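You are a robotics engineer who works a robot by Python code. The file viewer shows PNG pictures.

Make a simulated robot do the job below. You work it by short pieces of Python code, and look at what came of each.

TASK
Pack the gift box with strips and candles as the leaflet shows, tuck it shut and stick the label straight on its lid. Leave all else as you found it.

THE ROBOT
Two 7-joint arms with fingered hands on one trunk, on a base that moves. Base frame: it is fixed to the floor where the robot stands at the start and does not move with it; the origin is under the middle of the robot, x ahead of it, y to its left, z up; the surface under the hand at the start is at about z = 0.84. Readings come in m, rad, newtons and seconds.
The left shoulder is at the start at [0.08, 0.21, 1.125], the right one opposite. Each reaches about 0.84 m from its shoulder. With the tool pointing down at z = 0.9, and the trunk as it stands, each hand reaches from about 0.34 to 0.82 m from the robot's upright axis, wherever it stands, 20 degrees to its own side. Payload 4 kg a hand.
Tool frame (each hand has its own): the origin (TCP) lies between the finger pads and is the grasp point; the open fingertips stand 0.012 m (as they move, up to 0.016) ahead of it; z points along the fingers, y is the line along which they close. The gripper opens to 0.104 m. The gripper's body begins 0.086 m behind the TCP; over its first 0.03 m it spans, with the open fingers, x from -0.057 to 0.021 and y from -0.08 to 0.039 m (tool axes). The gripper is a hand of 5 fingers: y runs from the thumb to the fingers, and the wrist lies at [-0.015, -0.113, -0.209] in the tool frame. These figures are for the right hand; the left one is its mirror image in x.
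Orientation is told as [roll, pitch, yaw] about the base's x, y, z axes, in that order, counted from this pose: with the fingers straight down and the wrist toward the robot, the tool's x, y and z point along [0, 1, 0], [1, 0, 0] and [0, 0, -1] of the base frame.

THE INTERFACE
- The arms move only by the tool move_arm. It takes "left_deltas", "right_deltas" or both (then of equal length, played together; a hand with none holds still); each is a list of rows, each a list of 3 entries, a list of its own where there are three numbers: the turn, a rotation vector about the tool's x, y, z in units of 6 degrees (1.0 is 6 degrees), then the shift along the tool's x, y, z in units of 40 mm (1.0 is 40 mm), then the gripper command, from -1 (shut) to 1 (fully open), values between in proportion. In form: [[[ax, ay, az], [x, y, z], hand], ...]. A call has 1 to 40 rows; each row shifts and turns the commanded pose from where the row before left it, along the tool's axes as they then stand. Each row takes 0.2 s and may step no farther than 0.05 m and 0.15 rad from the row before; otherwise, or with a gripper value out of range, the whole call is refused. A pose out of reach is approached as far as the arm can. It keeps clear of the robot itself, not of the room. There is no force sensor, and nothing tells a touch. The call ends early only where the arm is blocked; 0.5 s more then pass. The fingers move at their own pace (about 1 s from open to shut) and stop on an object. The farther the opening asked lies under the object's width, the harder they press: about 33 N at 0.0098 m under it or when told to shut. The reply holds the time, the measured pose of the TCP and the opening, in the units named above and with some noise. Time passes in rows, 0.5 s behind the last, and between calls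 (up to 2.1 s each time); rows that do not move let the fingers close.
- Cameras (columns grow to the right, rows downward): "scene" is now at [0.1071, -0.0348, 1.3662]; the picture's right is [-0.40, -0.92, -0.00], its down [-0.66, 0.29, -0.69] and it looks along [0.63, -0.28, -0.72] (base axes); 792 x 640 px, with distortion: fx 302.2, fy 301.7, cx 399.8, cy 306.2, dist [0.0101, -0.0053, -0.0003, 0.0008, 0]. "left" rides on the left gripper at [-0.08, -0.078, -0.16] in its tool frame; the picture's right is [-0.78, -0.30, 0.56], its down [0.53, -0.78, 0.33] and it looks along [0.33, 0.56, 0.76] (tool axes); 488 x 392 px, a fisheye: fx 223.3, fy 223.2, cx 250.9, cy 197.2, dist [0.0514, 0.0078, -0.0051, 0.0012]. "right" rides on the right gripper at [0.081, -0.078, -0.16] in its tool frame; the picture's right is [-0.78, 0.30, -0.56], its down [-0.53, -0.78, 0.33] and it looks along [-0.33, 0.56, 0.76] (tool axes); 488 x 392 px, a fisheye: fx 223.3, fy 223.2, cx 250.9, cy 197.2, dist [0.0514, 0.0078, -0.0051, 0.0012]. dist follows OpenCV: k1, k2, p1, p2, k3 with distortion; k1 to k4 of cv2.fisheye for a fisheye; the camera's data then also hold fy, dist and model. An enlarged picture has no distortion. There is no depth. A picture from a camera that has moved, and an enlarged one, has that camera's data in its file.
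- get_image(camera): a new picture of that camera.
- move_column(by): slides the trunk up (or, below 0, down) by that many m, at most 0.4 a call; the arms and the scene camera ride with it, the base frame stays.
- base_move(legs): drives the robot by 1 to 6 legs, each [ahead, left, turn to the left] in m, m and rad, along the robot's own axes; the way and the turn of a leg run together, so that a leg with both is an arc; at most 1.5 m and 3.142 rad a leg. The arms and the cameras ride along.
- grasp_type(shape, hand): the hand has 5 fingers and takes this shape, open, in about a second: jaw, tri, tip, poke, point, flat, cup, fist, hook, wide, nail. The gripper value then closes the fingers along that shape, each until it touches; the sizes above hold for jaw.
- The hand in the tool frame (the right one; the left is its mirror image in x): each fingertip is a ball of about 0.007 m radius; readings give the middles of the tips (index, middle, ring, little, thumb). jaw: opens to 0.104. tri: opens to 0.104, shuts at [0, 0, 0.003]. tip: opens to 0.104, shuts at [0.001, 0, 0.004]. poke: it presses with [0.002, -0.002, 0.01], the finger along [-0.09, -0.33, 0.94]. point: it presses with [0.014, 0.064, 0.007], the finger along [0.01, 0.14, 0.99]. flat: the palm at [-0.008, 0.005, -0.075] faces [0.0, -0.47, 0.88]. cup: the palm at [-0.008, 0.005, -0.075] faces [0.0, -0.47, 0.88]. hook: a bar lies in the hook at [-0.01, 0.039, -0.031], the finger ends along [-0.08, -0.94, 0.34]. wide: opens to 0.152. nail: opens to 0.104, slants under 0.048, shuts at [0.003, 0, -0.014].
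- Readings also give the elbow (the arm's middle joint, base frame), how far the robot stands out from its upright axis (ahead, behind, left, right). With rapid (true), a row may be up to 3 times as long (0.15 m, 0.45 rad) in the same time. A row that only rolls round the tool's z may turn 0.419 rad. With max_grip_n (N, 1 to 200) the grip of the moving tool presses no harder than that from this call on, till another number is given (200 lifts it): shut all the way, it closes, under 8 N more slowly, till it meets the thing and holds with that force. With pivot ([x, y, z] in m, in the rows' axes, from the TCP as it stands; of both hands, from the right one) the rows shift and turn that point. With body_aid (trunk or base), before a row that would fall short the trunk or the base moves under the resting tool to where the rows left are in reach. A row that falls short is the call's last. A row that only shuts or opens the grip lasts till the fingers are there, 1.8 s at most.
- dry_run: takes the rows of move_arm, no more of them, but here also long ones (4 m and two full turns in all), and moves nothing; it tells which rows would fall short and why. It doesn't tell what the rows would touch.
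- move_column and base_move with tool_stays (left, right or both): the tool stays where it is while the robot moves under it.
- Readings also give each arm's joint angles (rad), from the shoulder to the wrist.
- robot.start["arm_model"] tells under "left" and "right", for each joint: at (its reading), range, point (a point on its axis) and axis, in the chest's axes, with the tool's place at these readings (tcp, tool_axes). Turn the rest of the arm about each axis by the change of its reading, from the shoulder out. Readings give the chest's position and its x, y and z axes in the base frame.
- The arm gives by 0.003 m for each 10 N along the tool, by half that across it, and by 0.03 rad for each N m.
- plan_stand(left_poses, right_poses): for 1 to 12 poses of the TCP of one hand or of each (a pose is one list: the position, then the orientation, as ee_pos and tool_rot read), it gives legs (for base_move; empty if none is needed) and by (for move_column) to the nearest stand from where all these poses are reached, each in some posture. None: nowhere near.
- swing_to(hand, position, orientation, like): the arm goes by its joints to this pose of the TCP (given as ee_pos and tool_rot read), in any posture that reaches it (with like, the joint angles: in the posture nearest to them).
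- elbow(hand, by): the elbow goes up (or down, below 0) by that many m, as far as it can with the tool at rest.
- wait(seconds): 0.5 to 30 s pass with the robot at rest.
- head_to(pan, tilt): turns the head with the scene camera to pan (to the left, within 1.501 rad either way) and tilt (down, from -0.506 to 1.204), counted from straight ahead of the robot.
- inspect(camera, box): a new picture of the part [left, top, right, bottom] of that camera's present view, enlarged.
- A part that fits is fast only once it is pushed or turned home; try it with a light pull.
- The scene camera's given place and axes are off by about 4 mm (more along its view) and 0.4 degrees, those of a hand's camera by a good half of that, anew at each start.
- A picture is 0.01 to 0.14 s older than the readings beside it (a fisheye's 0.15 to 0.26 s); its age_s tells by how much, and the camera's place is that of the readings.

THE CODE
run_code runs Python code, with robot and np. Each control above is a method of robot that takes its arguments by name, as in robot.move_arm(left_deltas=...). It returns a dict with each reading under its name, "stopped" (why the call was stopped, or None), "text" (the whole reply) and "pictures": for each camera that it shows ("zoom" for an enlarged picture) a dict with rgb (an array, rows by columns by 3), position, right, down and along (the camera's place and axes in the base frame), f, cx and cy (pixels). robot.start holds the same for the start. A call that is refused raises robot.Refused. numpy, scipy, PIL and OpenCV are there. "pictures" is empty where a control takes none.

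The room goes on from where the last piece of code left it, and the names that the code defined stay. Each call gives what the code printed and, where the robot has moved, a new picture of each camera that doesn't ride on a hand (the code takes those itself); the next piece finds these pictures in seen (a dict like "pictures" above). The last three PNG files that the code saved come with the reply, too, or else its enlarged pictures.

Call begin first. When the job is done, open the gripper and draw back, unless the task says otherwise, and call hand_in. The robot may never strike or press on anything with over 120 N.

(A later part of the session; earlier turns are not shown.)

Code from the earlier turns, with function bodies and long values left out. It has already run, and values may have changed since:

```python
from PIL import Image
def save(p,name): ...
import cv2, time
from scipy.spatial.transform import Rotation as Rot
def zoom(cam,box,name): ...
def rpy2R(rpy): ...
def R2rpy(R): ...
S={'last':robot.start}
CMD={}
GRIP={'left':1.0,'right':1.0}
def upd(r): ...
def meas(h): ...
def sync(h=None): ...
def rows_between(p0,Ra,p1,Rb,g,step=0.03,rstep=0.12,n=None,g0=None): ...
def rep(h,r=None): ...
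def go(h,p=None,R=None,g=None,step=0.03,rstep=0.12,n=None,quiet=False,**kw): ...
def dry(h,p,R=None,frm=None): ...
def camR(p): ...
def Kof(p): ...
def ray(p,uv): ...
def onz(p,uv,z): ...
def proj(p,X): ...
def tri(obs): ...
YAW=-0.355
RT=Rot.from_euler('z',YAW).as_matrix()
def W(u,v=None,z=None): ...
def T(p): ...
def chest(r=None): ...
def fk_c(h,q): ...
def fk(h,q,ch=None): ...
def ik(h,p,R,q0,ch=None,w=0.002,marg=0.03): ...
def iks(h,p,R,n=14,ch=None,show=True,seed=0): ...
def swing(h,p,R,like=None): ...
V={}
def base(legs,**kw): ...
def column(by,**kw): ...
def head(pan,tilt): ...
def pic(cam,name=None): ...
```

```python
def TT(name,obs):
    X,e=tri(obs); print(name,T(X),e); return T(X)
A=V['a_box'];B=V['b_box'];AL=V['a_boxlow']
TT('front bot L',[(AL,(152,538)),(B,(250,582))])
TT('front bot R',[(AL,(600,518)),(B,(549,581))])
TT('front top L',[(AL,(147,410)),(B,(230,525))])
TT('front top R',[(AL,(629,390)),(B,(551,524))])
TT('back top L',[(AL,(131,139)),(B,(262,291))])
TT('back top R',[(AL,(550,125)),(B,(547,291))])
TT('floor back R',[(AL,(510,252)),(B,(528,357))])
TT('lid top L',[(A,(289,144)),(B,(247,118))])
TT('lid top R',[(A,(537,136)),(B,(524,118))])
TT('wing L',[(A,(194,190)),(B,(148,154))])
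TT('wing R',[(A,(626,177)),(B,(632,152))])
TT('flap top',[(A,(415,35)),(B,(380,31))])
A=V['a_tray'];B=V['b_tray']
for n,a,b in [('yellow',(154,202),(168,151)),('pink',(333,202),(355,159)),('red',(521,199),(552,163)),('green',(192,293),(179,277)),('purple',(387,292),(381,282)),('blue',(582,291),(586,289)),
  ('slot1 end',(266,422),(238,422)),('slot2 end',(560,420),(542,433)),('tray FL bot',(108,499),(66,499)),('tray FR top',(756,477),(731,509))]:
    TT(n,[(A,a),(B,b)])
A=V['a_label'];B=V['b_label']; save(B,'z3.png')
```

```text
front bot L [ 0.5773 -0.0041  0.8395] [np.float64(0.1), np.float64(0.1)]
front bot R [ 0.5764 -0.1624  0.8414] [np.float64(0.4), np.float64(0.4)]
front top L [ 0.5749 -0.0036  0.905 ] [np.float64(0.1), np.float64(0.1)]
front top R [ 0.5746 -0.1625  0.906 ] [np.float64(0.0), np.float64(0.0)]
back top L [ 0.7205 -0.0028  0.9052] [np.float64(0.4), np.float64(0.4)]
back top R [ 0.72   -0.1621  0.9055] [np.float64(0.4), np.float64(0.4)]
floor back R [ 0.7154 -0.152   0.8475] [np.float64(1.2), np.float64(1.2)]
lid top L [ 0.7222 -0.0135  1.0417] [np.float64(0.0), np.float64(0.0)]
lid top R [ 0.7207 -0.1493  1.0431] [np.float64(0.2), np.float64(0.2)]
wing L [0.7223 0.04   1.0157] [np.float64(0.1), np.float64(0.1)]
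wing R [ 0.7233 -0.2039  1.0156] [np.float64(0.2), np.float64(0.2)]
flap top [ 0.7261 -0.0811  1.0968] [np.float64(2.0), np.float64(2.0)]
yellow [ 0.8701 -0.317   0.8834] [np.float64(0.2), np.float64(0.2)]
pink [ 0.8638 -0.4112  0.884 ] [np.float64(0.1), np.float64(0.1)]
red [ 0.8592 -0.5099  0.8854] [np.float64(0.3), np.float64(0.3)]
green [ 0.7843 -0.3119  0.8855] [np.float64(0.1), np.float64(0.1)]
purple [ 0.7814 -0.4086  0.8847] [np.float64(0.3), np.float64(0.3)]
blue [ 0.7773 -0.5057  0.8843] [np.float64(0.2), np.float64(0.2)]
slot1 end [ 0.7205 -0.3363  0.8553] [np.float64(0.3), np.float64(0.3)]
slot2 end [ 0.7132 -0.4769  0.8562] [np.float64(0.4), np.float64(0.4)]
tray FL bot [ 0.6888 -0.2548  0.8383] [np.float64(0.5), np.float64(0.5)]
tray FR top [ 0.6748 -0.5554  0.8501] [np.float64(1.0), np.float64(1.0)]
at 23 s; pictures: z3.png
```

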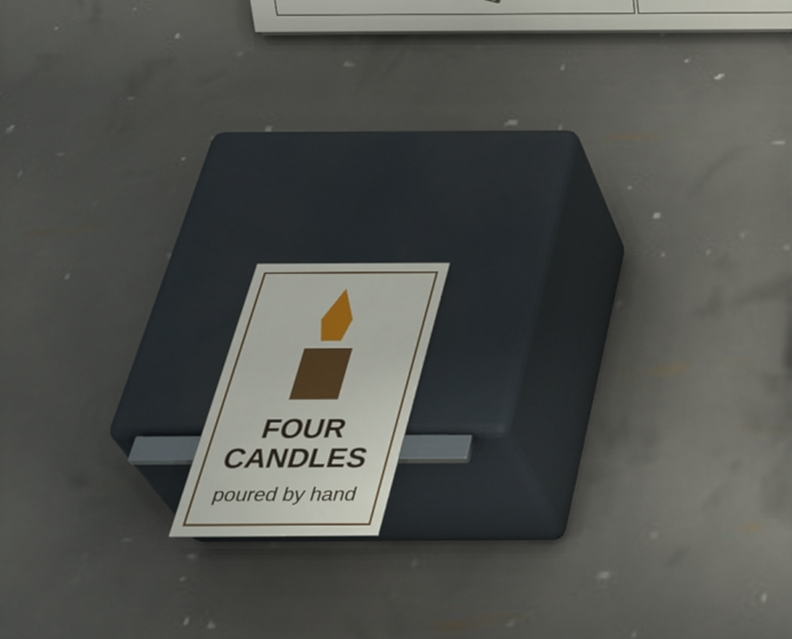

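```python
def RW(rpy):
    a=np.array(rpy,float)
    return RT@rpy2R(np.radians(a)) if a.shape==(3,) else RT@a
def tpose(h,cmd=False):
    p,R=CMD[h] if cmd else meas(h); return T(p),RT.T@R
def rep(h,r=None):
    r=r or S['last']; p,R=meas(h)
    e=T(p-CMD[h][0]); er=T(Rot.from_matrix(R@CMD[h][1].T).as_rotvec())
    print(h,'T',T(p),'rpy',np.round(np.degrees(R2rpy(RT.T@R)),1),'w',r[h+'_gripper_width'],'err mm',np.round(e*1000,1),'deg',np.round(np.degrees(er),1),'stop:',r.get('stopped'),'q',np.round(r[h+'_joint angles'],2))
def mv(h,p=None,rpy=None,**kw):
    return go(h,None if p is None else W(p),None if rpy is None else RW(rpy),**kw)
def rel(h,d,**kw):
    return go(h,CMD[h][0]+W(d),**kw)
def dryT(h,p,rpy=None): return dry(h,W(p),None if rpy is None else RW(rpy))
def grip(h,w=None,g=None,n=1,**kw):
    if g is None: g=2*w/0.104-1
    return go(h,g=float(np.clip(g,-1,1)),n=n,**kw)
def shape(h,s):
    r=upd(robot.grasp_type(shape=s,hand=h)); GRIP[h]=1.0; print(h,s,r[h+'_gripper_width'],r[h+'_fingertips']); return r
for z in (0.15,0.25,0.3): print(T(onz(V['b_full'],[[405,518]],z)))
print(T(onz(V['b_full'],[[262,477],[497,477]],0)))
print('leaflet', T(onz(V['b_full'],[[267,329],[409,329]],0.84)))
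TT('leaflet top R',[(V['a_full'],(457,143)),(V['b_full'],(410,223))])
TT('leaflet top L',[(V['a_full'],(283,147)),(V['b_full'],(251,224))])
print('wall',T(onz(V['b_full'],[[210,283],[530,283]],0.84)))
rep('left');rep('right')
```

```text
[ 0.3647 -0.1709  0.15  ]
[ 0.3539 -0.1695  0.25  ]
[ 0.3485 -0.1689  0.3   ]
[[ 0.5364  0.481   0.    ]
 [ 0.5357 -0.5963  0.    ]]
leaflet [[ 0.7537  0.243   0.84  ]
 [ 0.7531 -0.1796  0.84  ]]
leaflet top R [ 0.9034 -0.1787  1.1062] [np.float64(0.9), np.float64(0.9)]
leaflet top L [0.9002 0.2403 1.1057] [np.float64(1.3), np.float64(1.3)]
wall [[ 0.9491  0.4924  0.84  ]
 [ 0.9473 -0.5939  0.84  ]]
left T [0.582  0.0672 1.3201] rpy [  0.5 -40.   -0. ] w 0.1037 err mm [ 0.9 -0.6  0.9] deg [-0.1  0.1  0.2] stop: None q [ 1.27  1.59 -1.1   2.34  0.72 -1.24  1.14]
right T [ 0.4003 -0.7     1.3021] rpy [ -0.2  -0.1 -28.8] w 0.1037 err mm [-0.6  2.4  2.2] deg [-0.1  0.1 -0. ] stop: None q [ 1.72  1.41 -0.59  1.69  1.24 -1.92  0.19]
at 23 s; pictures: none, as the robot has not moved
```

```python
base([[0.07,0,0]])
mv('left',[0.55,0.22,1.25],[0,-40,0])
mv('right',[0.62,-0.42,1.15],[0,-15,30])
print(dryT('right',[0.76,-0.28,1.08],[0,0,80]))
```

```text
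[0.108, -0.2028, -0.355] None [0.54, 0.27, 0.568, 0.625]
left T [0.5477 0.2208 1.2497] rpy [  0.2 -40.    0.3] w 0.1037 err mm [-2.3  0.8 -0.3] deg [ 0.1 -0.   0.5] stop: None q [ 1.86  0.6  -0.75  2.36  1.26 -1.32 -0.16]
right T [ 0.6176 -0.4229  1.1488] rpy [ -0.2 -14.8  29.9] w 0.1037 err mm [-2.4 -2.9 -1.2] deg [-0.3  0.1 -0.1] stop: None q [ 1.35  0.79 -0.94  2.05  1.21 -1.47 -0.26]
every row is in reach
right fingertips at the last pose, as now bent (base frame): [[0.636, -0.474, 1.077], [0.652, -0.482, 1.076], [0.666, -0.49, 1.08], [0.678, -0.499, 1.099], [0.583, -0.578, 1.078]]
at 30 s; pictures: scene
```

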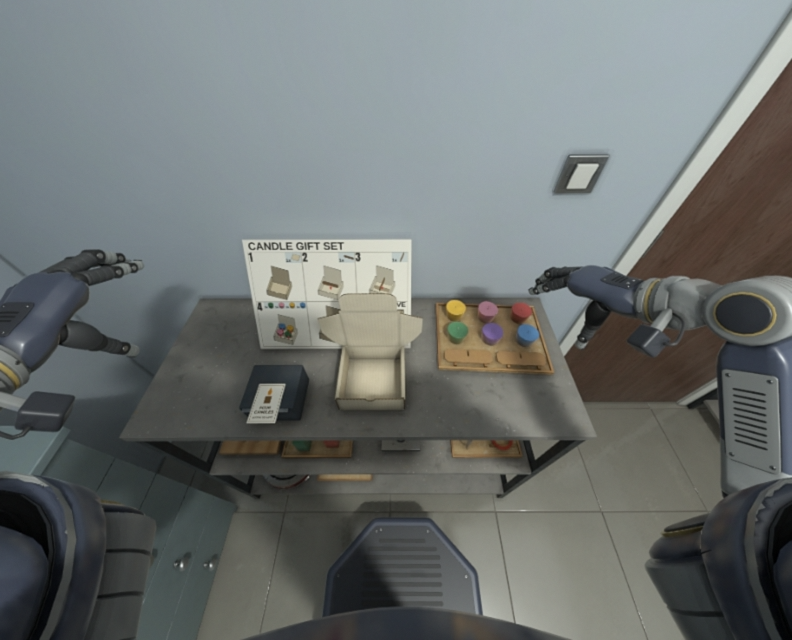

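```python
mv('right',[0.72,-0.35,1.12],[0,0,70],g=-0.6)
mv('right',[0.82,-0.30,1.03],[0,0,80])
p=pic('right','r.png'); print(T(p['position']), proj(p,W([[0.79,-0.1,0.9],[0.79,0.03,0.9]])))
V['c_r']=p
c=proj(p,W([0.79,-0.08,0.9]))[0]
z=zoom('right',[c[0]-65,c[1]-55,c[0]+65,c[1]+55],'z1.png')
```

```text
right T [ 0.7168 -0.3548  1.1218] rpy [-0.1  0.  69.7] w 0.0205 err mm [-3.2 -4.8  1.8] deg [-0.  -0.1 -0.3] stop: None q [ 0.77  1.18 -0.97  1.32  1.49 -1.56 -0.81]
right T [ 0.8169 -0.3021  1.0309] rpy [ 0.2  0.1 80. ] w 0.0203 err mm [-3.1 -2.1  0.9] deg [-0.   0.2  0. ] stop: None q [ 0.32  1.26 -0.96  0.55  1.52 -1.42 -1.32]
[ 0.7256 -0.3644  1.1916] [[211.9509 137.43  ]
 [228.313   95.0177]]
at 34 s; pictures: scene, r.png, z1.png
```

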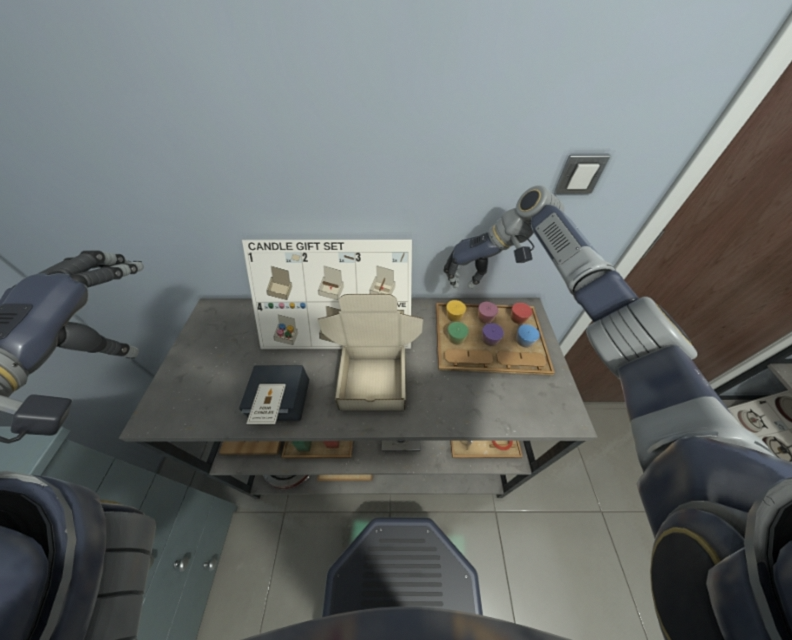

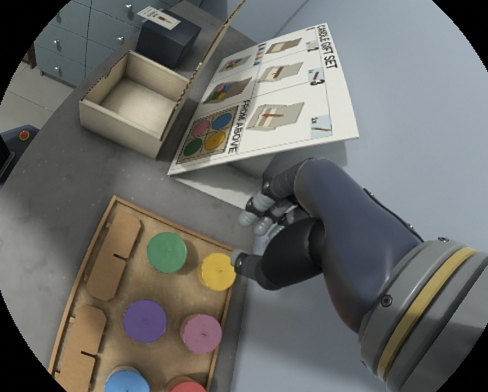

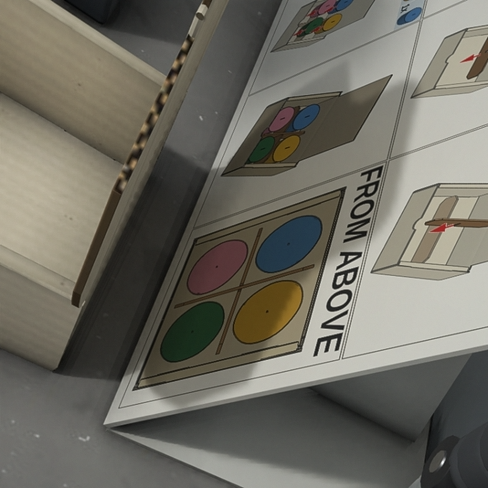

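```python
def zoomat(cam,X,half,name=None,p=None,asp=None):
    p=p or pic(cam)
    c=proj(p,W(X))[0]; H,Wd=p['rgb'].shape[:2]
    asp=asp or H/Wd
    b=[max(0,c[0]-half),max(0,c[1]-half*asp),min(Wd,c[0]+half),min(H,c[1]+half*asp)]
    r=robot.inspect(camera=cam,box=[int(round(x)) for x in b]); z=r['pictures']['zoom']
    if name: save(z,name)
    return z
V['c_s1r']=zoomat('right',[0.72,-0.336,0.855],60,'z1.png')
V['c_s1']=zoomat('scene',[0.717,-0.405,0.855],66,'z2.png')
```

```text
at 34 s; pictures: z1.png, z2.png
```

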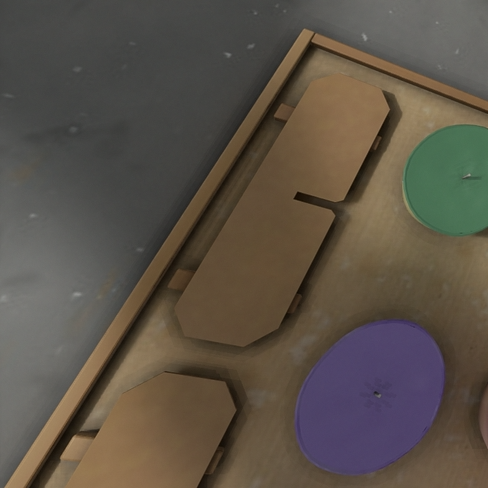

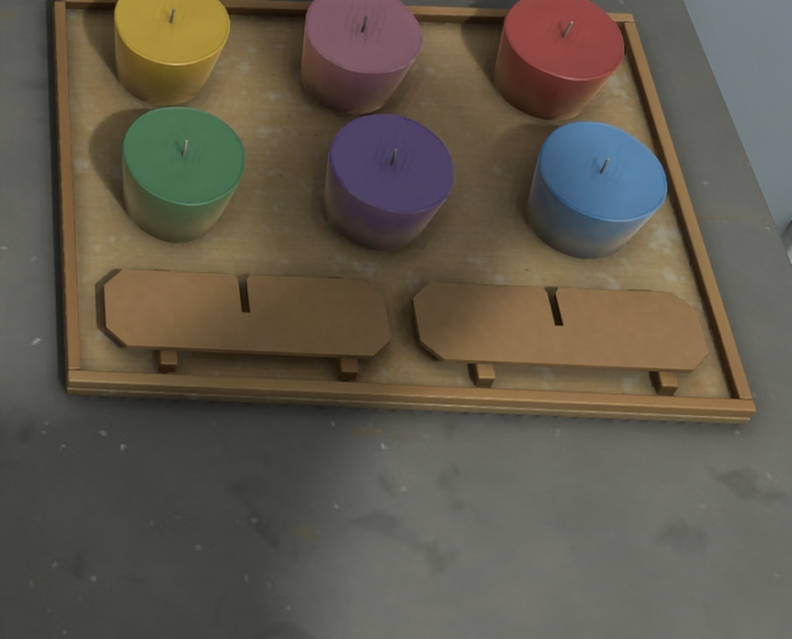

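```python
A=V['c_s1r'];B=V['c_s1']
pts=[((313,79),(127,346)),((342,73),(105,322)),((382,91),(105,287)),((390,111),(122,270)),((279,328),(368,279)),((247,346),(386,299)),((184,336),(390,334)),((175,308),(374,356)),((298,192),(241,311)),((294,199),(250,311))]
for a,b in pts: TT('s1',[(A,a),(B,b)])
print(T(onz(B,[b for a,b in pts],0.8555)))
print(T(onz(A,[a for a,b in pts],0.8555)))
print('s2',T(onz(B,[(441,359),(416,333),(414,300),(429,283),(676,293),(699,313),(709,348),(695,370),(555,324),(564,325)],0.8555)))
TT('rim corner',[(A,(305,29)),(B,(67,381))]);TT('rim inner',[(A,(312,46)),(B,(80,370))])
TT('batten',[(A,(281,104)),(B,(159,364))])
print('rim inner',T(onz(B,[(80,370),(735,399)],0.850)))
mv('right',[0.70,-0.35,1.12],[0,0,70])
mv('right',[0.52,-0.18,1.20],[0,-40,80],g=1)
```

```text
s1 [ 0.699  -0.2775  0.8637] [np.float64(1.8), np.float64(1.8)]
s1 [ 0.7101 -0.2694  0.8649] [np.float64(1.0), np.float64(1.0)]
s1 [ 0.7309 -0.2714  0.8617] [np.float64(1.6), np.float64(1.6)]
s1 [ 0.7389 -0.2802  0.8627] [np.float64(1.0), np.float64(1.0)]
s1 [ 0.7329 -0.3883  0.8658] [np.float64(3.5), np.float64(3.5)]
s1 [ 0.7247 -0.3964  0.8614] [np.float64(3.0), np.float64(3.0)]
s1 [ 0.7027 -0.394   0.8668] [np.float64(1.6), np.float64(1.6)]
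s1 [ 0.6944 -0.3856  0.8625] [np.float64(2.2), np.float64(2.2)]
s1 [ 0.7164 -0.3308  0.8641] [np.float64(1.4), np.float64(1.4)]
s1 [ 0.7161 -0.3344  0.8647] [np.float64(1.6), np.float64(1.6)]
[[ 0.7027 -0.2805  0.8555]
 [ 0.7151 -0.2718  0.8555]
 [ 0.7336 -0.2736  0.8555]
 [ 0.7429 -0.2824  0.8555]
 [ 0.7381 -0.3952  0.8555]
 [ 0.7274 -0.4013  0.8555]
 [ 0.709  -0.3995  0.8555]
 [ 0.6977 -0.3901  0.8555]
 [ 0.7209 -0.3342  0.8555]
 [ 0.7209 -0.3383  0.8555]]
[[ 0.6994 -0.2737  0.8555]
 [ 0.7102 -0.2658  0.8555]
 [ 0.7319 -0.2683  0.8555]
 [ 0.7398 -0.2775  0.8555]
 [ 0.7346 -0.3858  0.8555]
 [ 0.7259 -0.3941  0.8555]
 [ 0.7025 -0.3935  0.8555]
 [ 0.6946 -0.384   0.8555]
 [ 0.7168 -0.3287  0.8555]
 [ 0.7166 -0.3321  0.8555]]
s2 [[ 0.6962 -0.4196  0.8555]
 [ 0.7095 -0.4113  0.8555]
 [ 0.7268 -0.414   0.8555]
 [ 0.736  -0.4228  0.8555]
 [ 0.7307 -0.5348  0.8555]
 [ 0.7201 -0.542   0.8555]
 [ 0.702  -0.5408  0.8555]
 [ 0.6908 -0.5311  0.8555]
 [ 0.7143 -0.4751  0.8555]
 [ 0.7138 -0.479   0.8555]]
rim corner [ 0.6846 -0.2511  0.8575] [np.float64(1.0), np.float64(1.0)]
rim inner [ 0.6911 -0.2578  0.8553] [np.float64(0.8), np.float64(0.8)]
batten [ 0.692  -0.2923  0.8591] [np.float64(0.9), np.float64(0.9)]
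rim inner [[ 0.6937 -0.2592  0.85  ]
 [ 0.6795 -0.5472  0.85  ]]
right T [ 0.6984 -0.35    1.1196] rpy [-0.3 -0.3 69.9] w 0.0203 err mm [-1.6  0.  -0.4] deg [ 0.2 -0.4 -0.1] stop: None q [ 0.82  1.15 -1.    1.42  1.49 -1.56 -0.77]
right T [ 0.5186 -0.1826  1.1996] rpy [ -0.3 -39.9  80.3] w 0.0964 err mm [-1.4 -2.6 -0.4] deg [-0.1 -0.2  0.1] stop: None q [ 1.01  0.54 -0.98  2.16  1.65 -1.36 -0.65]
at 38 s; pictures: scene
```

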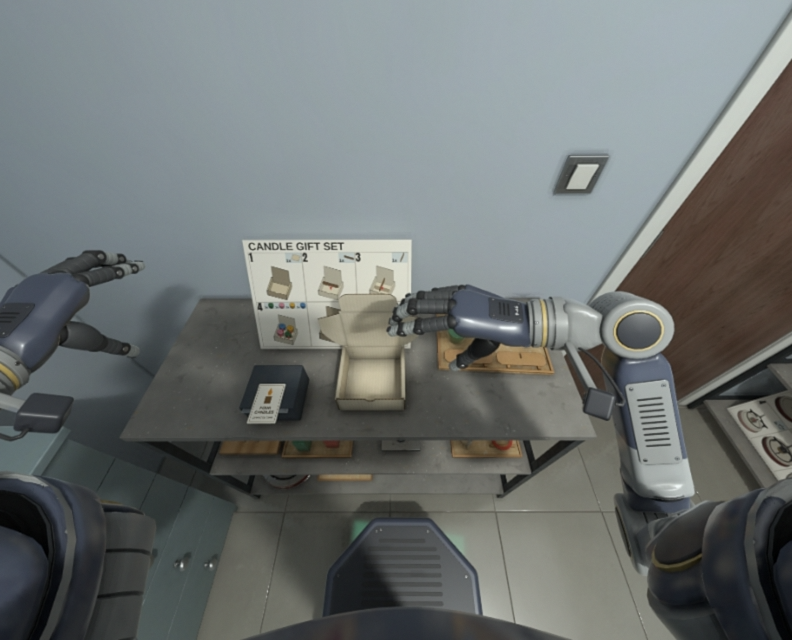

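```python
def Rfrom(x=None,y=None,z=None):
    n=lambda a: np.array(a,float)/np.linalg.norm(a)
    if x is None: z=n(z); y=n(np.array(y)-z*np.dot(y,z)); x=np.cross(y,z)
    elif y is None: z=n(z); x=n(np.array(x)-z*np.dot(x,z)); y=np.cross(z,x)
    else: x=n(x); y=n(np.array(y)-x*np.dot(y,x)); z=np.cross(x,y)
    return np.array([x,y,z]).T
Rs=Rfrom(x=[-0.6,0,0.79],y=[0.79,0,0.6])
print(dryT('right',[0.50,-0.15,1.28],Rs))
mv('right',[0.50,-0.15,1.28],Rs)
ims=[]
def handzoom(h,half=66):
    p,R=tpose(h); return zoomat('scene',p-0.03*R[:,2],half)
def tile(ims,name,cols=3,scale=0.6):
    ims=[cv2.resize(np.asarray(i['rgb'] if isinstance(i,dict) else i).astype('uint8'),None,fx=scale,fy=scale,interpolation=cv2.INTER_AREA) for i in ims]
    H=max(i.shape[0] for i in ims);Wd=max(i.shape[1] for i in ims);rows=(len(ims)+cols-1)//cols
    o=np.zeros((H*rows,Wd*cols,3),'uint8')
    for k,i in enumerate(ims): o[k//cols*H:k//cols*H+i.shape[0],k%cols*Wd:k%cols*Wd+i.shape[1]]=i
    Image.fromarray(o).save(name)
for s in ['jaw','tri','tip','nail']:
    shape('right',s)
    for w in (0.045,0.004):
        r=grip('right',w,quiet=True); print(s,w,r['right_gripper_width'],r['right_fingertips']); ims.append(handzoom('right',75))
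tile(ims[:4],'t1.png',2,0.75);tile(ims[4:],'t2.png',2,0.75)
```

```text
every row is in reach
right fingertips at the last pose, as now bent (base frame): [[0.454, -0.327, 1.319], [0.465, -0.329, 1.306], [0.473, -0.337, 1.293], [0.473, -0.357, 1.28], [0.369, -0.296, 1.243]]
right T [ 0.4961 -0.1503  1.2792] rpy [ 89.8 -37.3   0.1] w 0.0964 err mm [-3.9 -0.3 -0.8] deg [-0.2 -0.1 -0. ] stop: None q [ 1.12 -0.45 -0.89  2.31  1.5  -1.34 -0.18]
right jaw 0.0964 [[0.0063, 0.058, 0.0026], [-0.0109, 0.0589, 0.0037], [-0.0278, 0.0595, 0.0], [-0.0424, 0.0572, -0.019], [-0.0004, -0.0601, 0.002]]
jaw 0.045 0.0442 [[0.0057, 0.0285, 0.0035], [-0.0103, 0.0289, 0.0037], [-0.0267, 0.031, 0.0001], [-0.0418, 0.0319, -0.0121], [0.0004, -0.0289, 0.0035]]
jaw 0.004 0.0042 [[0.0062, 0.007, 0.0024], [-0.0122, 0.0045, 0.0025], [-0.0266, 0.0093, 0.0006], [-0.0431, 0.0126, -0.011], [0.0006, -0.0015, 0.0003]]
right tri 0.0972 [[0.0097, 0.0544, 0.0041], [-0.0086, 0.0564, 0.0049], [-0.0246, -0.0079, -0.0534], [-0.0356, -0.0094, -0.0575], [-0.0004, -0.0585, 0.0015]]
tri 0.045 0.0448 [[0.0089, 0.0292, 0.0035], [-0.0094, 0.0292, 0.0031], [-0.0246, -0.007, -0.0548], [-0.0376, -0.0076, -0.0612], [0.0, -0.0308, 0.0025]]
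tri 0.004 0.0028 [[0.0078, 0.009, 0.0039], [-0.0094, 0.0085, 0.004], [-0.0251, -0.0071, -0.0556], [-0.0367, -0.0078, -0.0622], [-0.0002, -0.0098, 0.003]]
right tip 0.0974 [[0.001, 0.0575, 0.0029], [-0.0093, -0.0059, -0.0452], [-0.0251, -0.0071, -0.0556], [-0.0367, -0.0078, -0.0622], [0.0003, -0.0591, 0.0021]]
tip 0.045 0.0433 [[0.0002, 0.0292, 0.0038], [-0.0075, -0.0037, -0.0466], [-0.0251, -0.0071, -0.0556], [-0.0358, -0.0079, -0.0629], [-0.0006, -0.0309, 0.0029]]
tip 0.004 0.0031 [[0.0014, 0.0097, 0.0033], [-0.0083, -0.0029, -0.0469], [-0.0249, -0.0068, -0.0549], [-0.036, -0.0078, -0.061], [0.0003, -0.0101, 0.0028]]
right nail 0.0961 [[-0.0007, 0.0545, 0.0029], [-0.0087, -0.0044, -0.0471], [-0.0249, -0.0068, -0.0549], [-0.036, -0.0078, -0.061], [0.0003, -0.0589, 0.0017]]
nail 0.045 0.0452 [[0.0008, 0.03, -0.0139], [-0.0087, -0.0044, -0.0471], [-0.0249, -0.0068, -0.0549], [-0.0372, -0.0082, -0.0618], [0.001, -0.0306, -0.0147]]
nail 0.004 0.0039 [[0.0036, 0.0091, -0.0146], [-0.0087, -0.0044, -0.0471], [-0.0249, -0.0068, -0.0549], [-0.0359, -0.0077, -0.0617], [0.0031, -0.0095, -0.0148]]
at 63 s; pictures: scene, t1.png, t2.png
```

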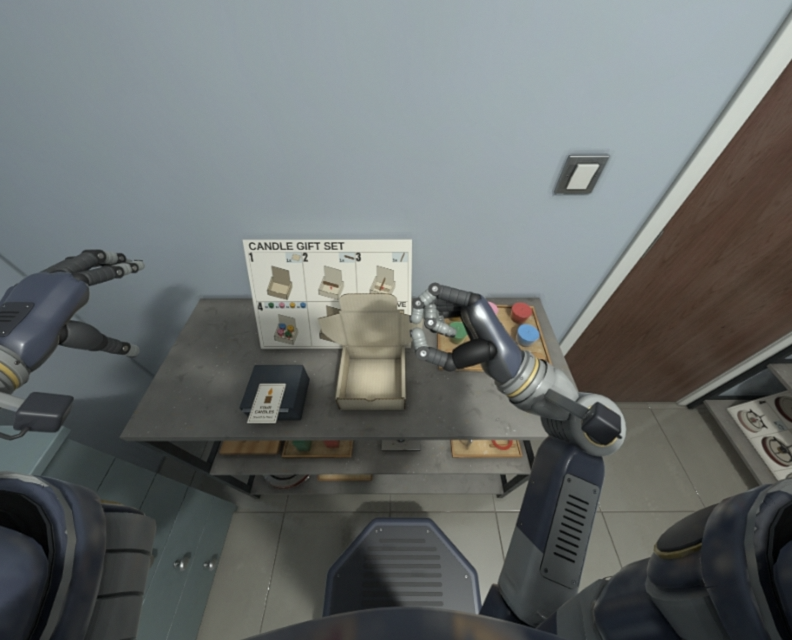

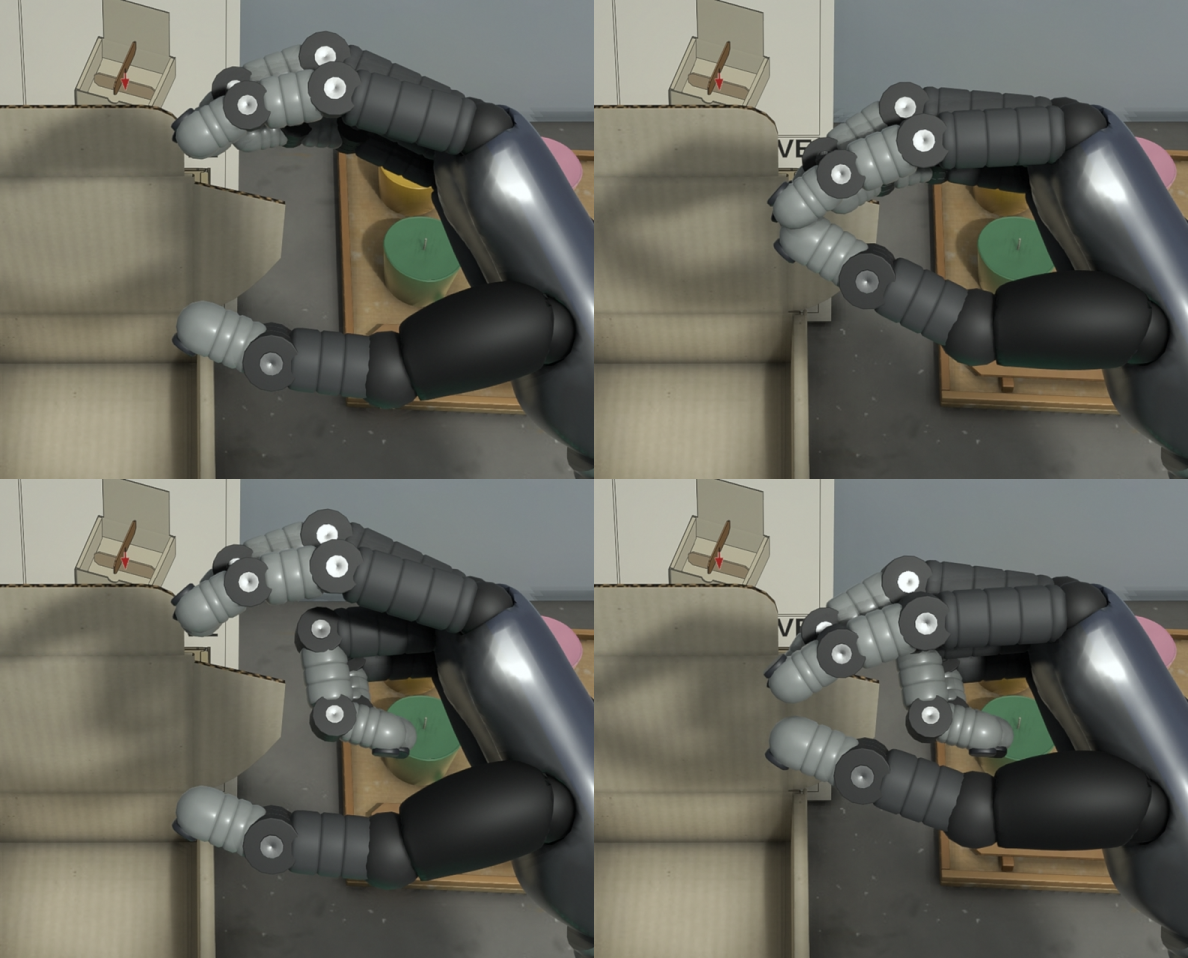

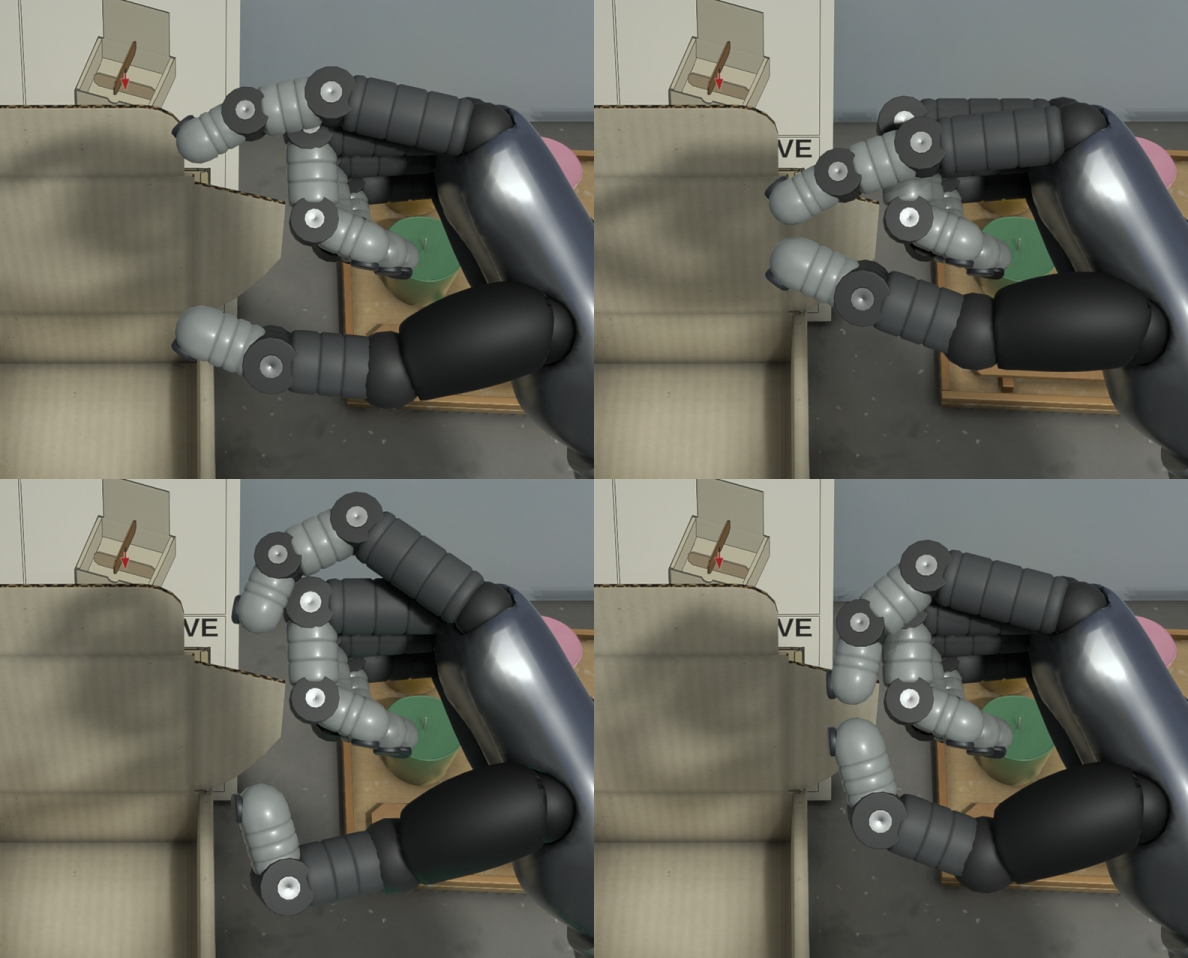

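```python
def wait(s=0.6): return upd(robot.wait(seconds=s))
shape('right','tip'); grip('right',0.01)
TG={'tabA':([0.60,-0.27,0.84],'tab',0.09),'tabB':([0.60,-0.45,0.84],'tab',0.09),'tabC':([0.65,0.29,0.84],'tab',0.09),'tabD':([0.66,0.04,0.84],'tab',0.08),
    'leafA':([0.865,0.13,1.04],'leaf',0.10),'leafB':([0.80,0.15,0.925],'leaf',0.09),'leafC':([0.88,-0.06,1.07],'leaf',0.09)}
CAL=[]
def collect(cam,vid):
    p=pic(cam); H,Wd=p['rgb'].shape[:2]; got=[]
    for k,(X,pl,rad) in TG.items():
        c=proj(p,W(X))[0]; d=np.linalg.norm(W(X)-p['position'])
        if np.dot(W(X)-p['position'],p['along'])<0.3*d: continue
        half=max(rad/d*p['f'],Wd/12)
        if not(half*0.7<c[0]<Wd-half*0.7 and half*0.6<c[1]<H-half*0.6): continue
        if cam!='scene' and d>0.62: continue
        try: z=zoomat(cam,X,half,p=p)
        except robot.Refused as e: print(e); continue
        CAL.append(dict(cam=cam,vid=vid,k=k,pl=pl,z=z,full=p)); got.append(k)
    print(vid,got); return p
ims=[]
for i,(P,o) in enumerate([([0.55,-0.40,1.02],[0,-20,0]),([0.55,-0.42,1.00],[0,0,60]),([0.58,-0.35,1.00],[25,-30,90]),([0.56,-0.30,1.02],[0,-10,-40]),([0.56,-0.15,1.15],[0,-50,20]),([0.62,0.0,1.17],[0,-30,55])]):
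    mv('right',P,o); wait(1.0); rep('right'); ims.append(collect('right','r%d'%i))
tile(ims,'t1.png',3,0.8)
```

```text
right tip 0.0904 [[0.0003, 0.0571, 0.0012], [-0.0087, -0.0044, -0.0471], [-0.0249, -0.0068, -0.0549], [-0.0359, -0.0077, -0.0617], [0.0008, -0.0572, 0.002]]
right T [ 0.4962 -0.1504  1.2791] rpy [ 89.8 -37.3   0.1] w 0.0088 err mm [-3.8 -0.4 -0.9] deg [-0.2 -0.1 -0. ] stop: None q [ 1.12 -0.45 -0.89  2.31  1.5  -1.34 -0.18]
right T [ 0.5462 -0.4014  1.0189] rpy [ -0.3 -20.2   0.2] w 0.0108 err mm [-3.8 -1.4 -1.1] deg [-0.3 -0.2  0.1] stop: None q [ 1.12 -0.53 -0.46  2.34  0.48 -1.13 -0.85]
right T [ 0.5459 -0.4015  1.0189] rpy [ -0.2 -20.2   0. ] w 0.0108 err mm [-4.1 -1.5 -1.1] deg [-0.2 -0.2 -0.1] stop: None q [ 1.12 -0.54 -0.46  2.34  0.48 -1.13 -0.85]
r0 ['tabA', 'tabB']
right T [ 0.5475 -0.4208  0.9995] rpy [-0.1  0.2 60.2] w 0.0108 err mm [-2.5 -0.8 -0.5] deg [-0.3  0.   0.2] stop: None q [ 1.03  0.3  -0.52  1.88  0.88 -1.96 -1.15]
right T [ 0.5476 -0.4206  0.999 ] rpy [-0.1  0.2 60. ] w 0.0108 err mm [-2.4 -0.6 -1. ] deg [-0.3  0.   0. ] stop: None q [ 1.03  0.3  -0.52  1.88  0.88 -1.96 -1.15]
r1 ['tabA', 'tabB', 'leafC']
right T [ 0.5784 -0.3516  0.9994] rpy [ 25.  -30.   90.1] w 0.0108 err mm [-1.6 -1.6 -0.6] deg [ 0.  -0.   0.1] stop: None q [ 0.83  0.79 -0.94  0.96  1.79 -1.98 -1.41]
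right T [ 0.5787 -0.3514  0.9993] rpy [ 25.  -30.   90.1] w 0.0108 err mm [-1.3 -1.4 -0.7] deg [ 0.  -0.   0.1] stop: None q [ 0.83  0.79 -0.94  0.96  1.78 -1.98 -1.4 ]
r2 ['tabA', 'tabD', 'leafC']
right T [ 0.5562 -0.3021  1.0172] rpy [  0. -10. -40.] w 0.0109 err mm [-3.8 -2.1 -2.8] deg [-0. -0. -0.] stop: None q [ 1.27 -0.1  -1.89  2.12 -0.89 -1.75  0.95]
right T [ 0.5562 -0.3016  1.0203] rpy [  0.1 -10.1 -40. ] w 0.0109 err mm [-3.8 -1.6  0.3] deg [ 0.  -0.1 -0. ] stop: None q [ 1.28 -0.1  -1.89  2.12 -0.9  -1.75  0.95]
r3 ['tabA', 'tabB']
right T [ 0.5571 -0.1535  1.1501] rpy [  0.2 -49.8  19.9] w 0.0109 err mm [-2.9 -3.5  0.1] deg [0.1 0.2 0.1] stop: None q [ 0.99  0.65 -2.26  2.36 -0.89 -1.23  1.23]
right T [ 0.5568 -0.1535  1.1502] rpy [  0.2 -49.8  19.9] w 0.0109 err mm [-3.2 -3.5  0.2] deg [0.1 0.2 0.1] stop: None q [ 0.99  0.65 -2.26  2.36 -0.89 -1.23  1.23]
r4 ['tabD', 'leafA', 'leafB', 'leafC']
right T [ 0.6163 -0.0007  1.168 ] rpy [  0.2 -30.3  55.1] w 0.0109 err mm [-3.7 -0.7 -2. ] deg [ 0.3 -0.   0.1] stop: None q [ 0.3   1.12 -1.35  1.89  0.57 -0.88  0.64]
right T [ 0.6185 -0.0009  1.1685] rpy [  0.2 -30.3  55.1] w 0.0109 err mm [-1.5 -0.9 -1.5] deg [ 0.3 -0.   0.1] stop: None q [ 0.3   1.12 -1.35  1.89  0.57 -0.88  0.64]
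r5 ['tabC', 'tabD', 'leafA', 'leafB', 'leafC']
at 91 s; pictures: scene, t1.png
```

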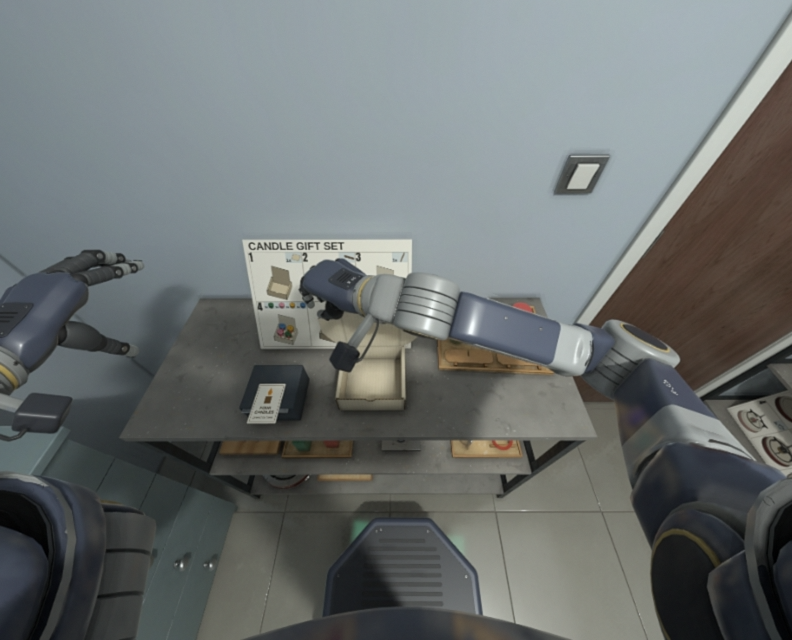

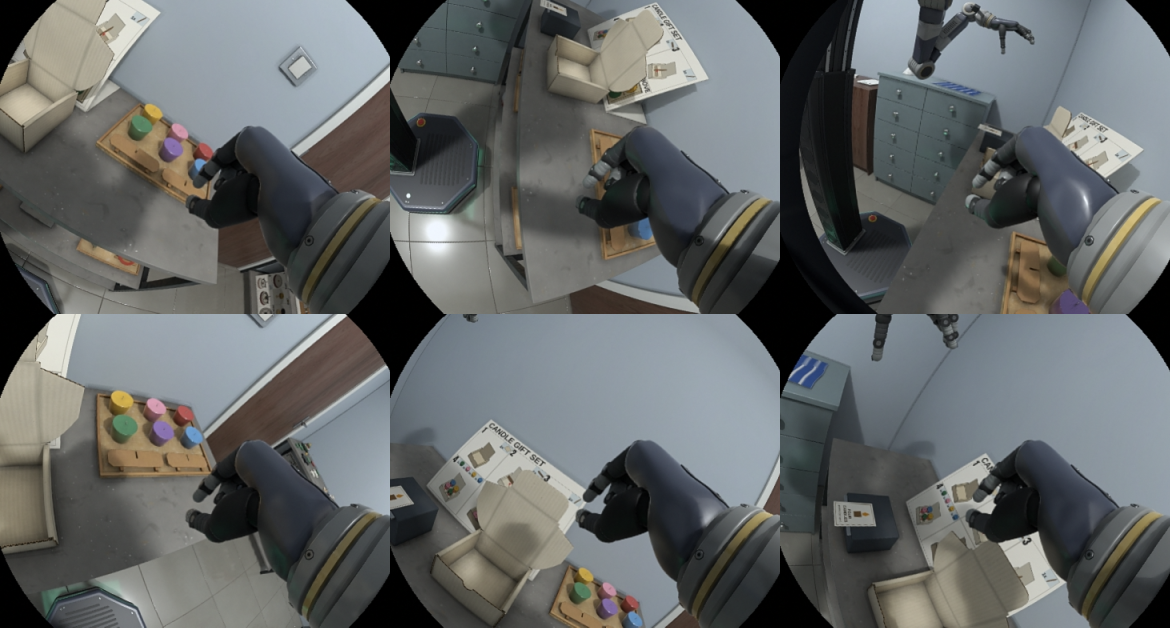

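```python
sync()
mv('right',[0.55,-0.15,1.2],[0,-40,30],quiet=True)
mv('right',[0.52,-0.48,1.2],[0,-40,10])
shape('left','tip'); grip('left',0.01)
ims=[]
for i,(P,o) in enumerate([([0.58,0.28,1.10],[0,-40,0]),([0.58,0.30,1.03],[0,-10,-45]),([0.56,0.15,1.05],[0,-25,30]),([0.55,0.05,1.15],[0,-35,-40]),([0.52,-0.12,1.08],[0,0,-60]),([0.60,0.33,1.05],[-20,-30,-70])]):
    mv('left',P,o,quiet=True); wait(1.0); rep('left'); ims.append(collect('left','l%d'%i))
tile(ims,'t1.png',3,0.8)
mv('left',[0.52,0.25,1.2],[0,-40,0])
for i,(a,b) in enumerate([(0.5,0.6),(-0.5,0.6),(0,1.1),(0,0.85)]):
    head(a,b); wait(1.0); collect('scene','s%d'%i)
```

```text
right T [ 0.5467 -0.1483  1.2018] rpy [ -0.2 -39.6  30.1] w 0.0109 err mm [ 26.7 331.7   1.8] deg [-0.2  0.3 20. ] stop: None q [ 0.69  0.81 -1.6   2.52 -0.1  -1.37  0.9 ]
left tip 0.1033 [[-0.0014, 0.0588, 0.0033], [0.0092, -0.0041, -0.0469], [0.0247, -0.0071, -0.0528], [0.0373, -0.0095, -0.057], [-0.0001, -0.0585, 0.0022]]
left T [0.5486 0.2215 1.2505] rpy [ -0.  -39.9  -0.1] w 0.0089 err mm [ 1.4 -1.2  0.3] deg [-0.   0.   0.2] stop: None q [ 1.86  0.61 -0.75  2.36  1.28 -1.32 -0.16]
left T [0.5807 0.2786 1.0993] rpy [ -0.1 -40.    0.3] w 0.0086 err mm [ 0.7 -1.4 -0.7] deg [-0.1  0.   0.3] stop: None q [ 1.55  0.09 -0.43  2.    1.17 -1.29 -0.94]
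l0 ['tabC', 'leafA', 'leafB', 'leafC']
left T [0.5805 0.2986 1.0294] rpy [ -0.1 -10.1 -44.6] w 0.0086 err mm [ 0.5 -1.4 -0.6] deg [-0.1 -0.   0.4] stop: None q [ 1.36  0.7  -0.59  1.38  1.25 -1.79 -1.24]
l1 ['tabC', 'tabD', 'leafA', 'leafB', 'leafC']
left T [0.5594 0.1487 1.0504] rpy [ -0.2 -25.   30.3] w 0.0086 err mm [-0.6 -1.3  0.4] deg [-0.1 -0.1  0.2] stop: None q [ 1.39 -0.79 -0.84  2.37 -0.16 -0.73 -0.46]
l2 ['tabC', 'tabD', 'leafA', 'leafB']
left T [0.552  0.0488 1.1503] rpy [ -0.2 -35.2 -39.6] w 0.0086 err mm [ 2.  -1.2  0.3] deg [-0.3 -0.   0.2] stop: None q [ 1.15  0.11 -0.4   2.3   1.3  -1.68 -0.74]
l3 ['tabA', 'tabD', 'leafA', 'leafB', 'leafC']
left T [ 0.5218 -0.1212  1.0794] rpy [  0.1  -0.2 -59.6] w 0.0086 err mm [ 1.8 -1.2 -0.6] deg [-0.1 -0.2  0.4] stop: None q [ 0.48  0.49 -0.92  2.2   0.71 -1.77 -0.13]
l4 ['tabA', 'tabB', 'tabD', 'leafA', 'leafB', 'leafC']
left T [0.5923 0.2955 1.0519] rpy [-18.4 -27.8 -69.2] w 0.0086 err mm [ -7.7 -34.5   1.9] deg [ 2.5 -0.5  1.5] stop: None q [ 1.1   1.32 -1.7   0.37  2.56 -2.   -1.81]
l5 ['tabC', 'tabD', 'leafA', 'leafB', 'leafC']
left T [0.5151 0.2058 1.1987] rpy [  3.6 -40.4  -1. ] w 0.0086 err mm [ -4.9 -44.2  -1.3] deg [ 2.7 -0.4  1.3] stop: None q [ 1.76  0.11 -0.46  2.46  1.23 -1.56 -0.58]
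s0 ['tabA', 'tabC', 'tabD', 'leafA', 'leafB', 'leafC']
s1 ['tabA', 'tabB', 'tabD', 'leafA', 'leafB', 'leafC']
s2 ['tabA', 'tabB', 'tabC', 'tabD', 'leafA', 'leafB', 'leafC']
s3 ['tabA', 'tabB', 'tabC', 'tabD', 'leafA', 'leafB', 'leafC']
at 133 s; pictures: scene, t1.png
```

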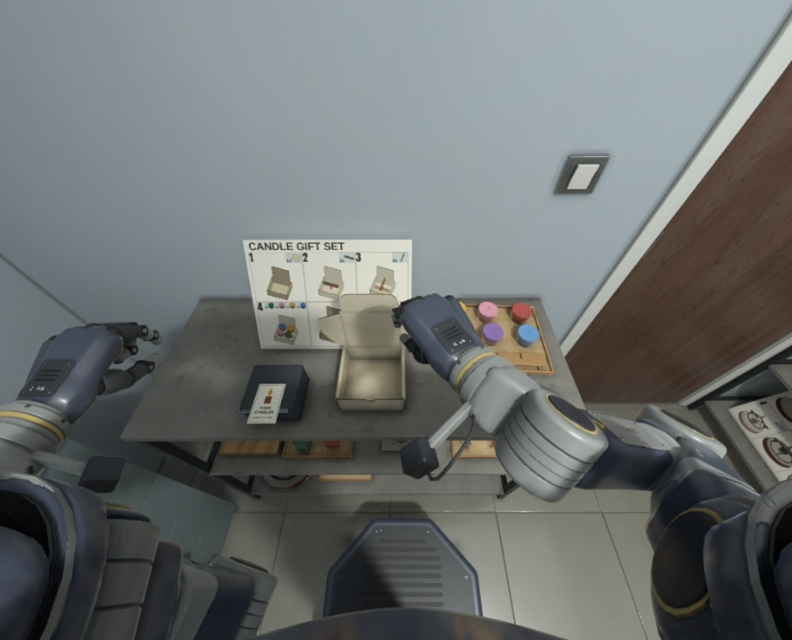

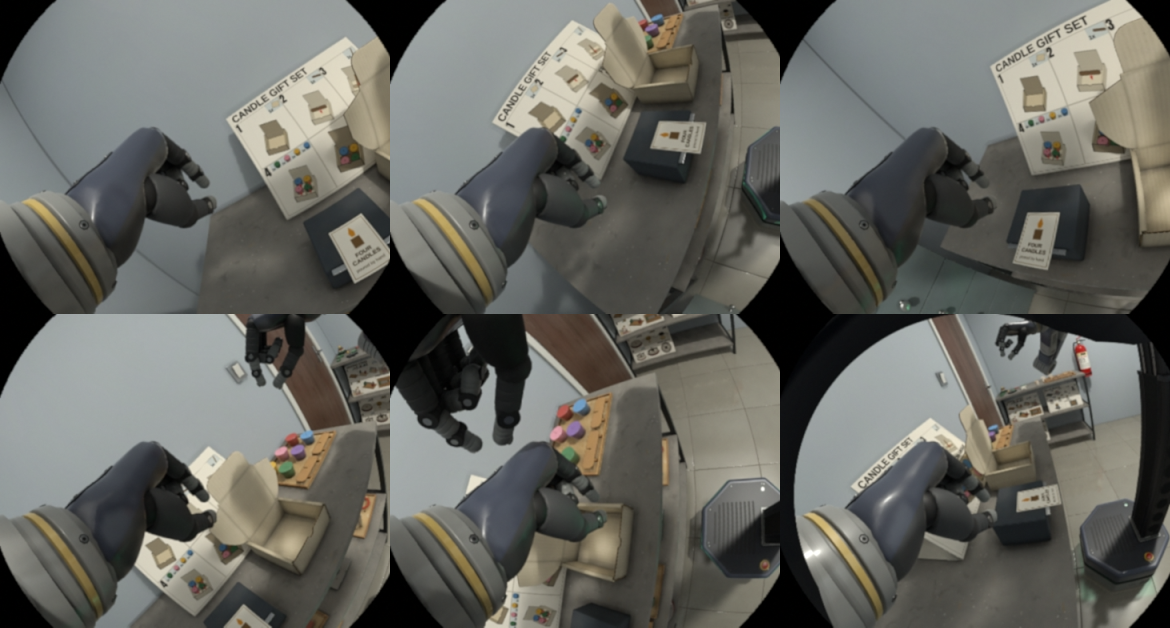

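```python
class Short(Exception): pass
def go(h,p=None,R=None,g=None,step=0.03,rstep=0.12,n=None,quiet=False,tol=0.008,resync=True,check=True,**kw):
    pt,Rt=CMD[h]
    p=pt if p is None else np.array(p,float)
    R=Rt if R is None else np.array(R,float)
    moving=np.linalg.norm(p-pt)>1e-6 or np.abs(R-Rt).max()>1e-6
    p0,Ra=meas(h) if (resync and moving) or resync=='force' else (pt,Rt)
    if g is not None: GRIP[h]=g
    rows=rows_between(p0,Ra,p,R,GRIP[h],step,rstep,n)
    if check and moving and len(rows)<=40:
        t=robot.dry_run(**{h+'_deltas':rows})['text']
        if not t.startswith('every row is in reach'): raise Short('dry run: '+t)
    for i in range(0,len(rows),40):
        r=upd(robot.move_arm(**{h+'_deltas':rows[i:i+40]},**kw))
        if r['stopped']: break
    CMD[h]=(p,R)
    a,B=meas(h); bad=np.linalg.norm(a-p)>tol or np.linalg.norm(Rot.from_matrix(B@R.T).as_rotvec())>0.07 or r['stopped']
    if not quiet or bad: rep(h)
    if bad:
        sync(h); raise Short(str(r['stopped'])+' | '+'\n'.join(l for l in r['text'].split('\n') if not l.startswith(('left_','right_','chest','head','stands','robot x','trunk'))))
    return r
def trim(h,quiet=True):
    wait(0.5); return go(h,resync='force',quiet=quiet)
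wait(); sync()
print(dryT('right',[0.52,-0.48,1.2],[0,-40,10]))
print(dryT('right',[0.58,-0.45,1.15],[0,-30,20]))
```

```text
right hand would fall short: row 1, 2, 3, 4, 5, 6, 7, 8 (row 1: the arm would meet the robot's body; short by 0.042 m and 0.052 rad; another posture of the arm reaches the last pose; with body_aid the robot looks for a place from which the rows are in reach)
right fingertips at the last pose, as now bent (base frame): [[0.334, -0.634, 1.206], [0.288, -0.636, 1.234], [0.278, -0.65, 1.239], [0.271, -0.66, 1.243], [0.315, -0.631, 1.19]]
right hand would fall short: row 1, 2, 3, 4, 5, 6, 7 (row 1: the arm would meet the robot's body; short by 0.044 m and 0.035 rad; another posture of the arm reaches the last pose; with body_aid the robot looks for a place from which the rows are in reach)
right fingertips at the last pose, as now bent (base frame): [[0.402, -0.624, 1.154], [0.362, -0.634, 1.19], [0.356, -0.65, 1.195], [0.351, -0.661, 1.201], [0.38, -0.625, 1.142]]
at 134 s; pictures: scene
```

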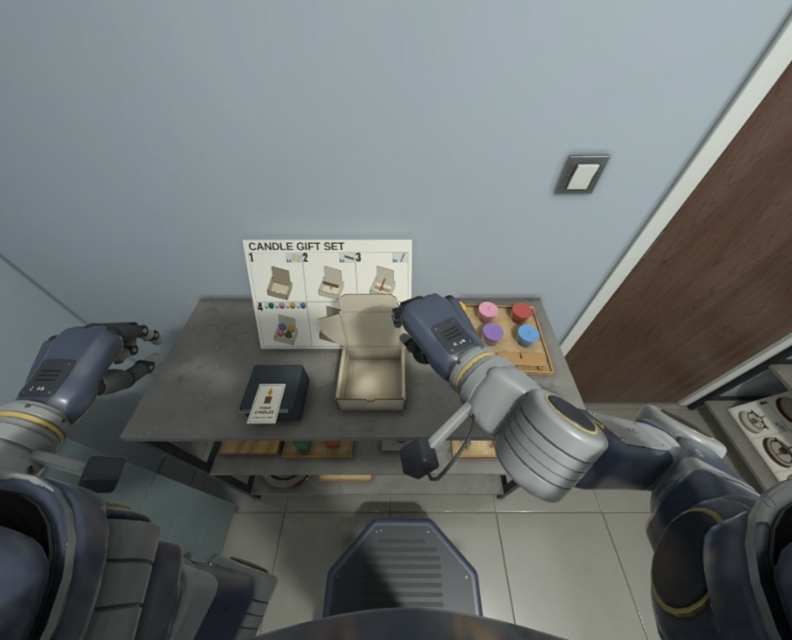

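```python
mv('right',[0.62,-0.17,1.2],[0,-40,30])
mv('right',[0.62,-0.52,1.2],[0,-40,10])
CAL=[c for c in CAL if c['cam']!='scene']
for i,(a,b) in enumerate([(0.5,0.6),(-0.5,0.6),(0,1.1),(0,0.85)]):
    head(a,b); wait(1.0); collect('scene','s%d'%i)
```

```text
right T [ 0.6192 -0.1711  1.2001] rpy [  0.1 -40.2  30.2] w 0.0109 err mm [-0.8 -1.1  0.1] deg [ 0.2 -0.1  0.3] stop: None q [ 0.87  0.91 -1.5   2.34  0.15 -1.05  0.83]
right T [ 0.6206 -0.5192  1.2018] rpy [ -0.3 -39.9  10. ] w 0.0109 err mm [0.6 0.8 1.8] deg [-0.3  0.  -0.3] stop: None q [ 1.37  0.43 -0.48  2.11  1.16 -1.34 -0.51]
s0 ['tabA', 'tabC', 'tabD', 'leafA', 'leafB', 'leafC']
s1 ['tabA', 'tabB', 'tabD', 'leafA', 'leafB', 'leafC']
s2 ['tabA', 'tabB', 'tabC', 'tabD', 'leafA', 'leafB', 'leafC']
s3 ['tabA', 'tabB', 'tabC', 'tabD', 'leafA', 'leafB', 'leafC']
at 149 s; pictures: scene, 260_zoom.png, 261_zoom.png, 262_zoom.png
```

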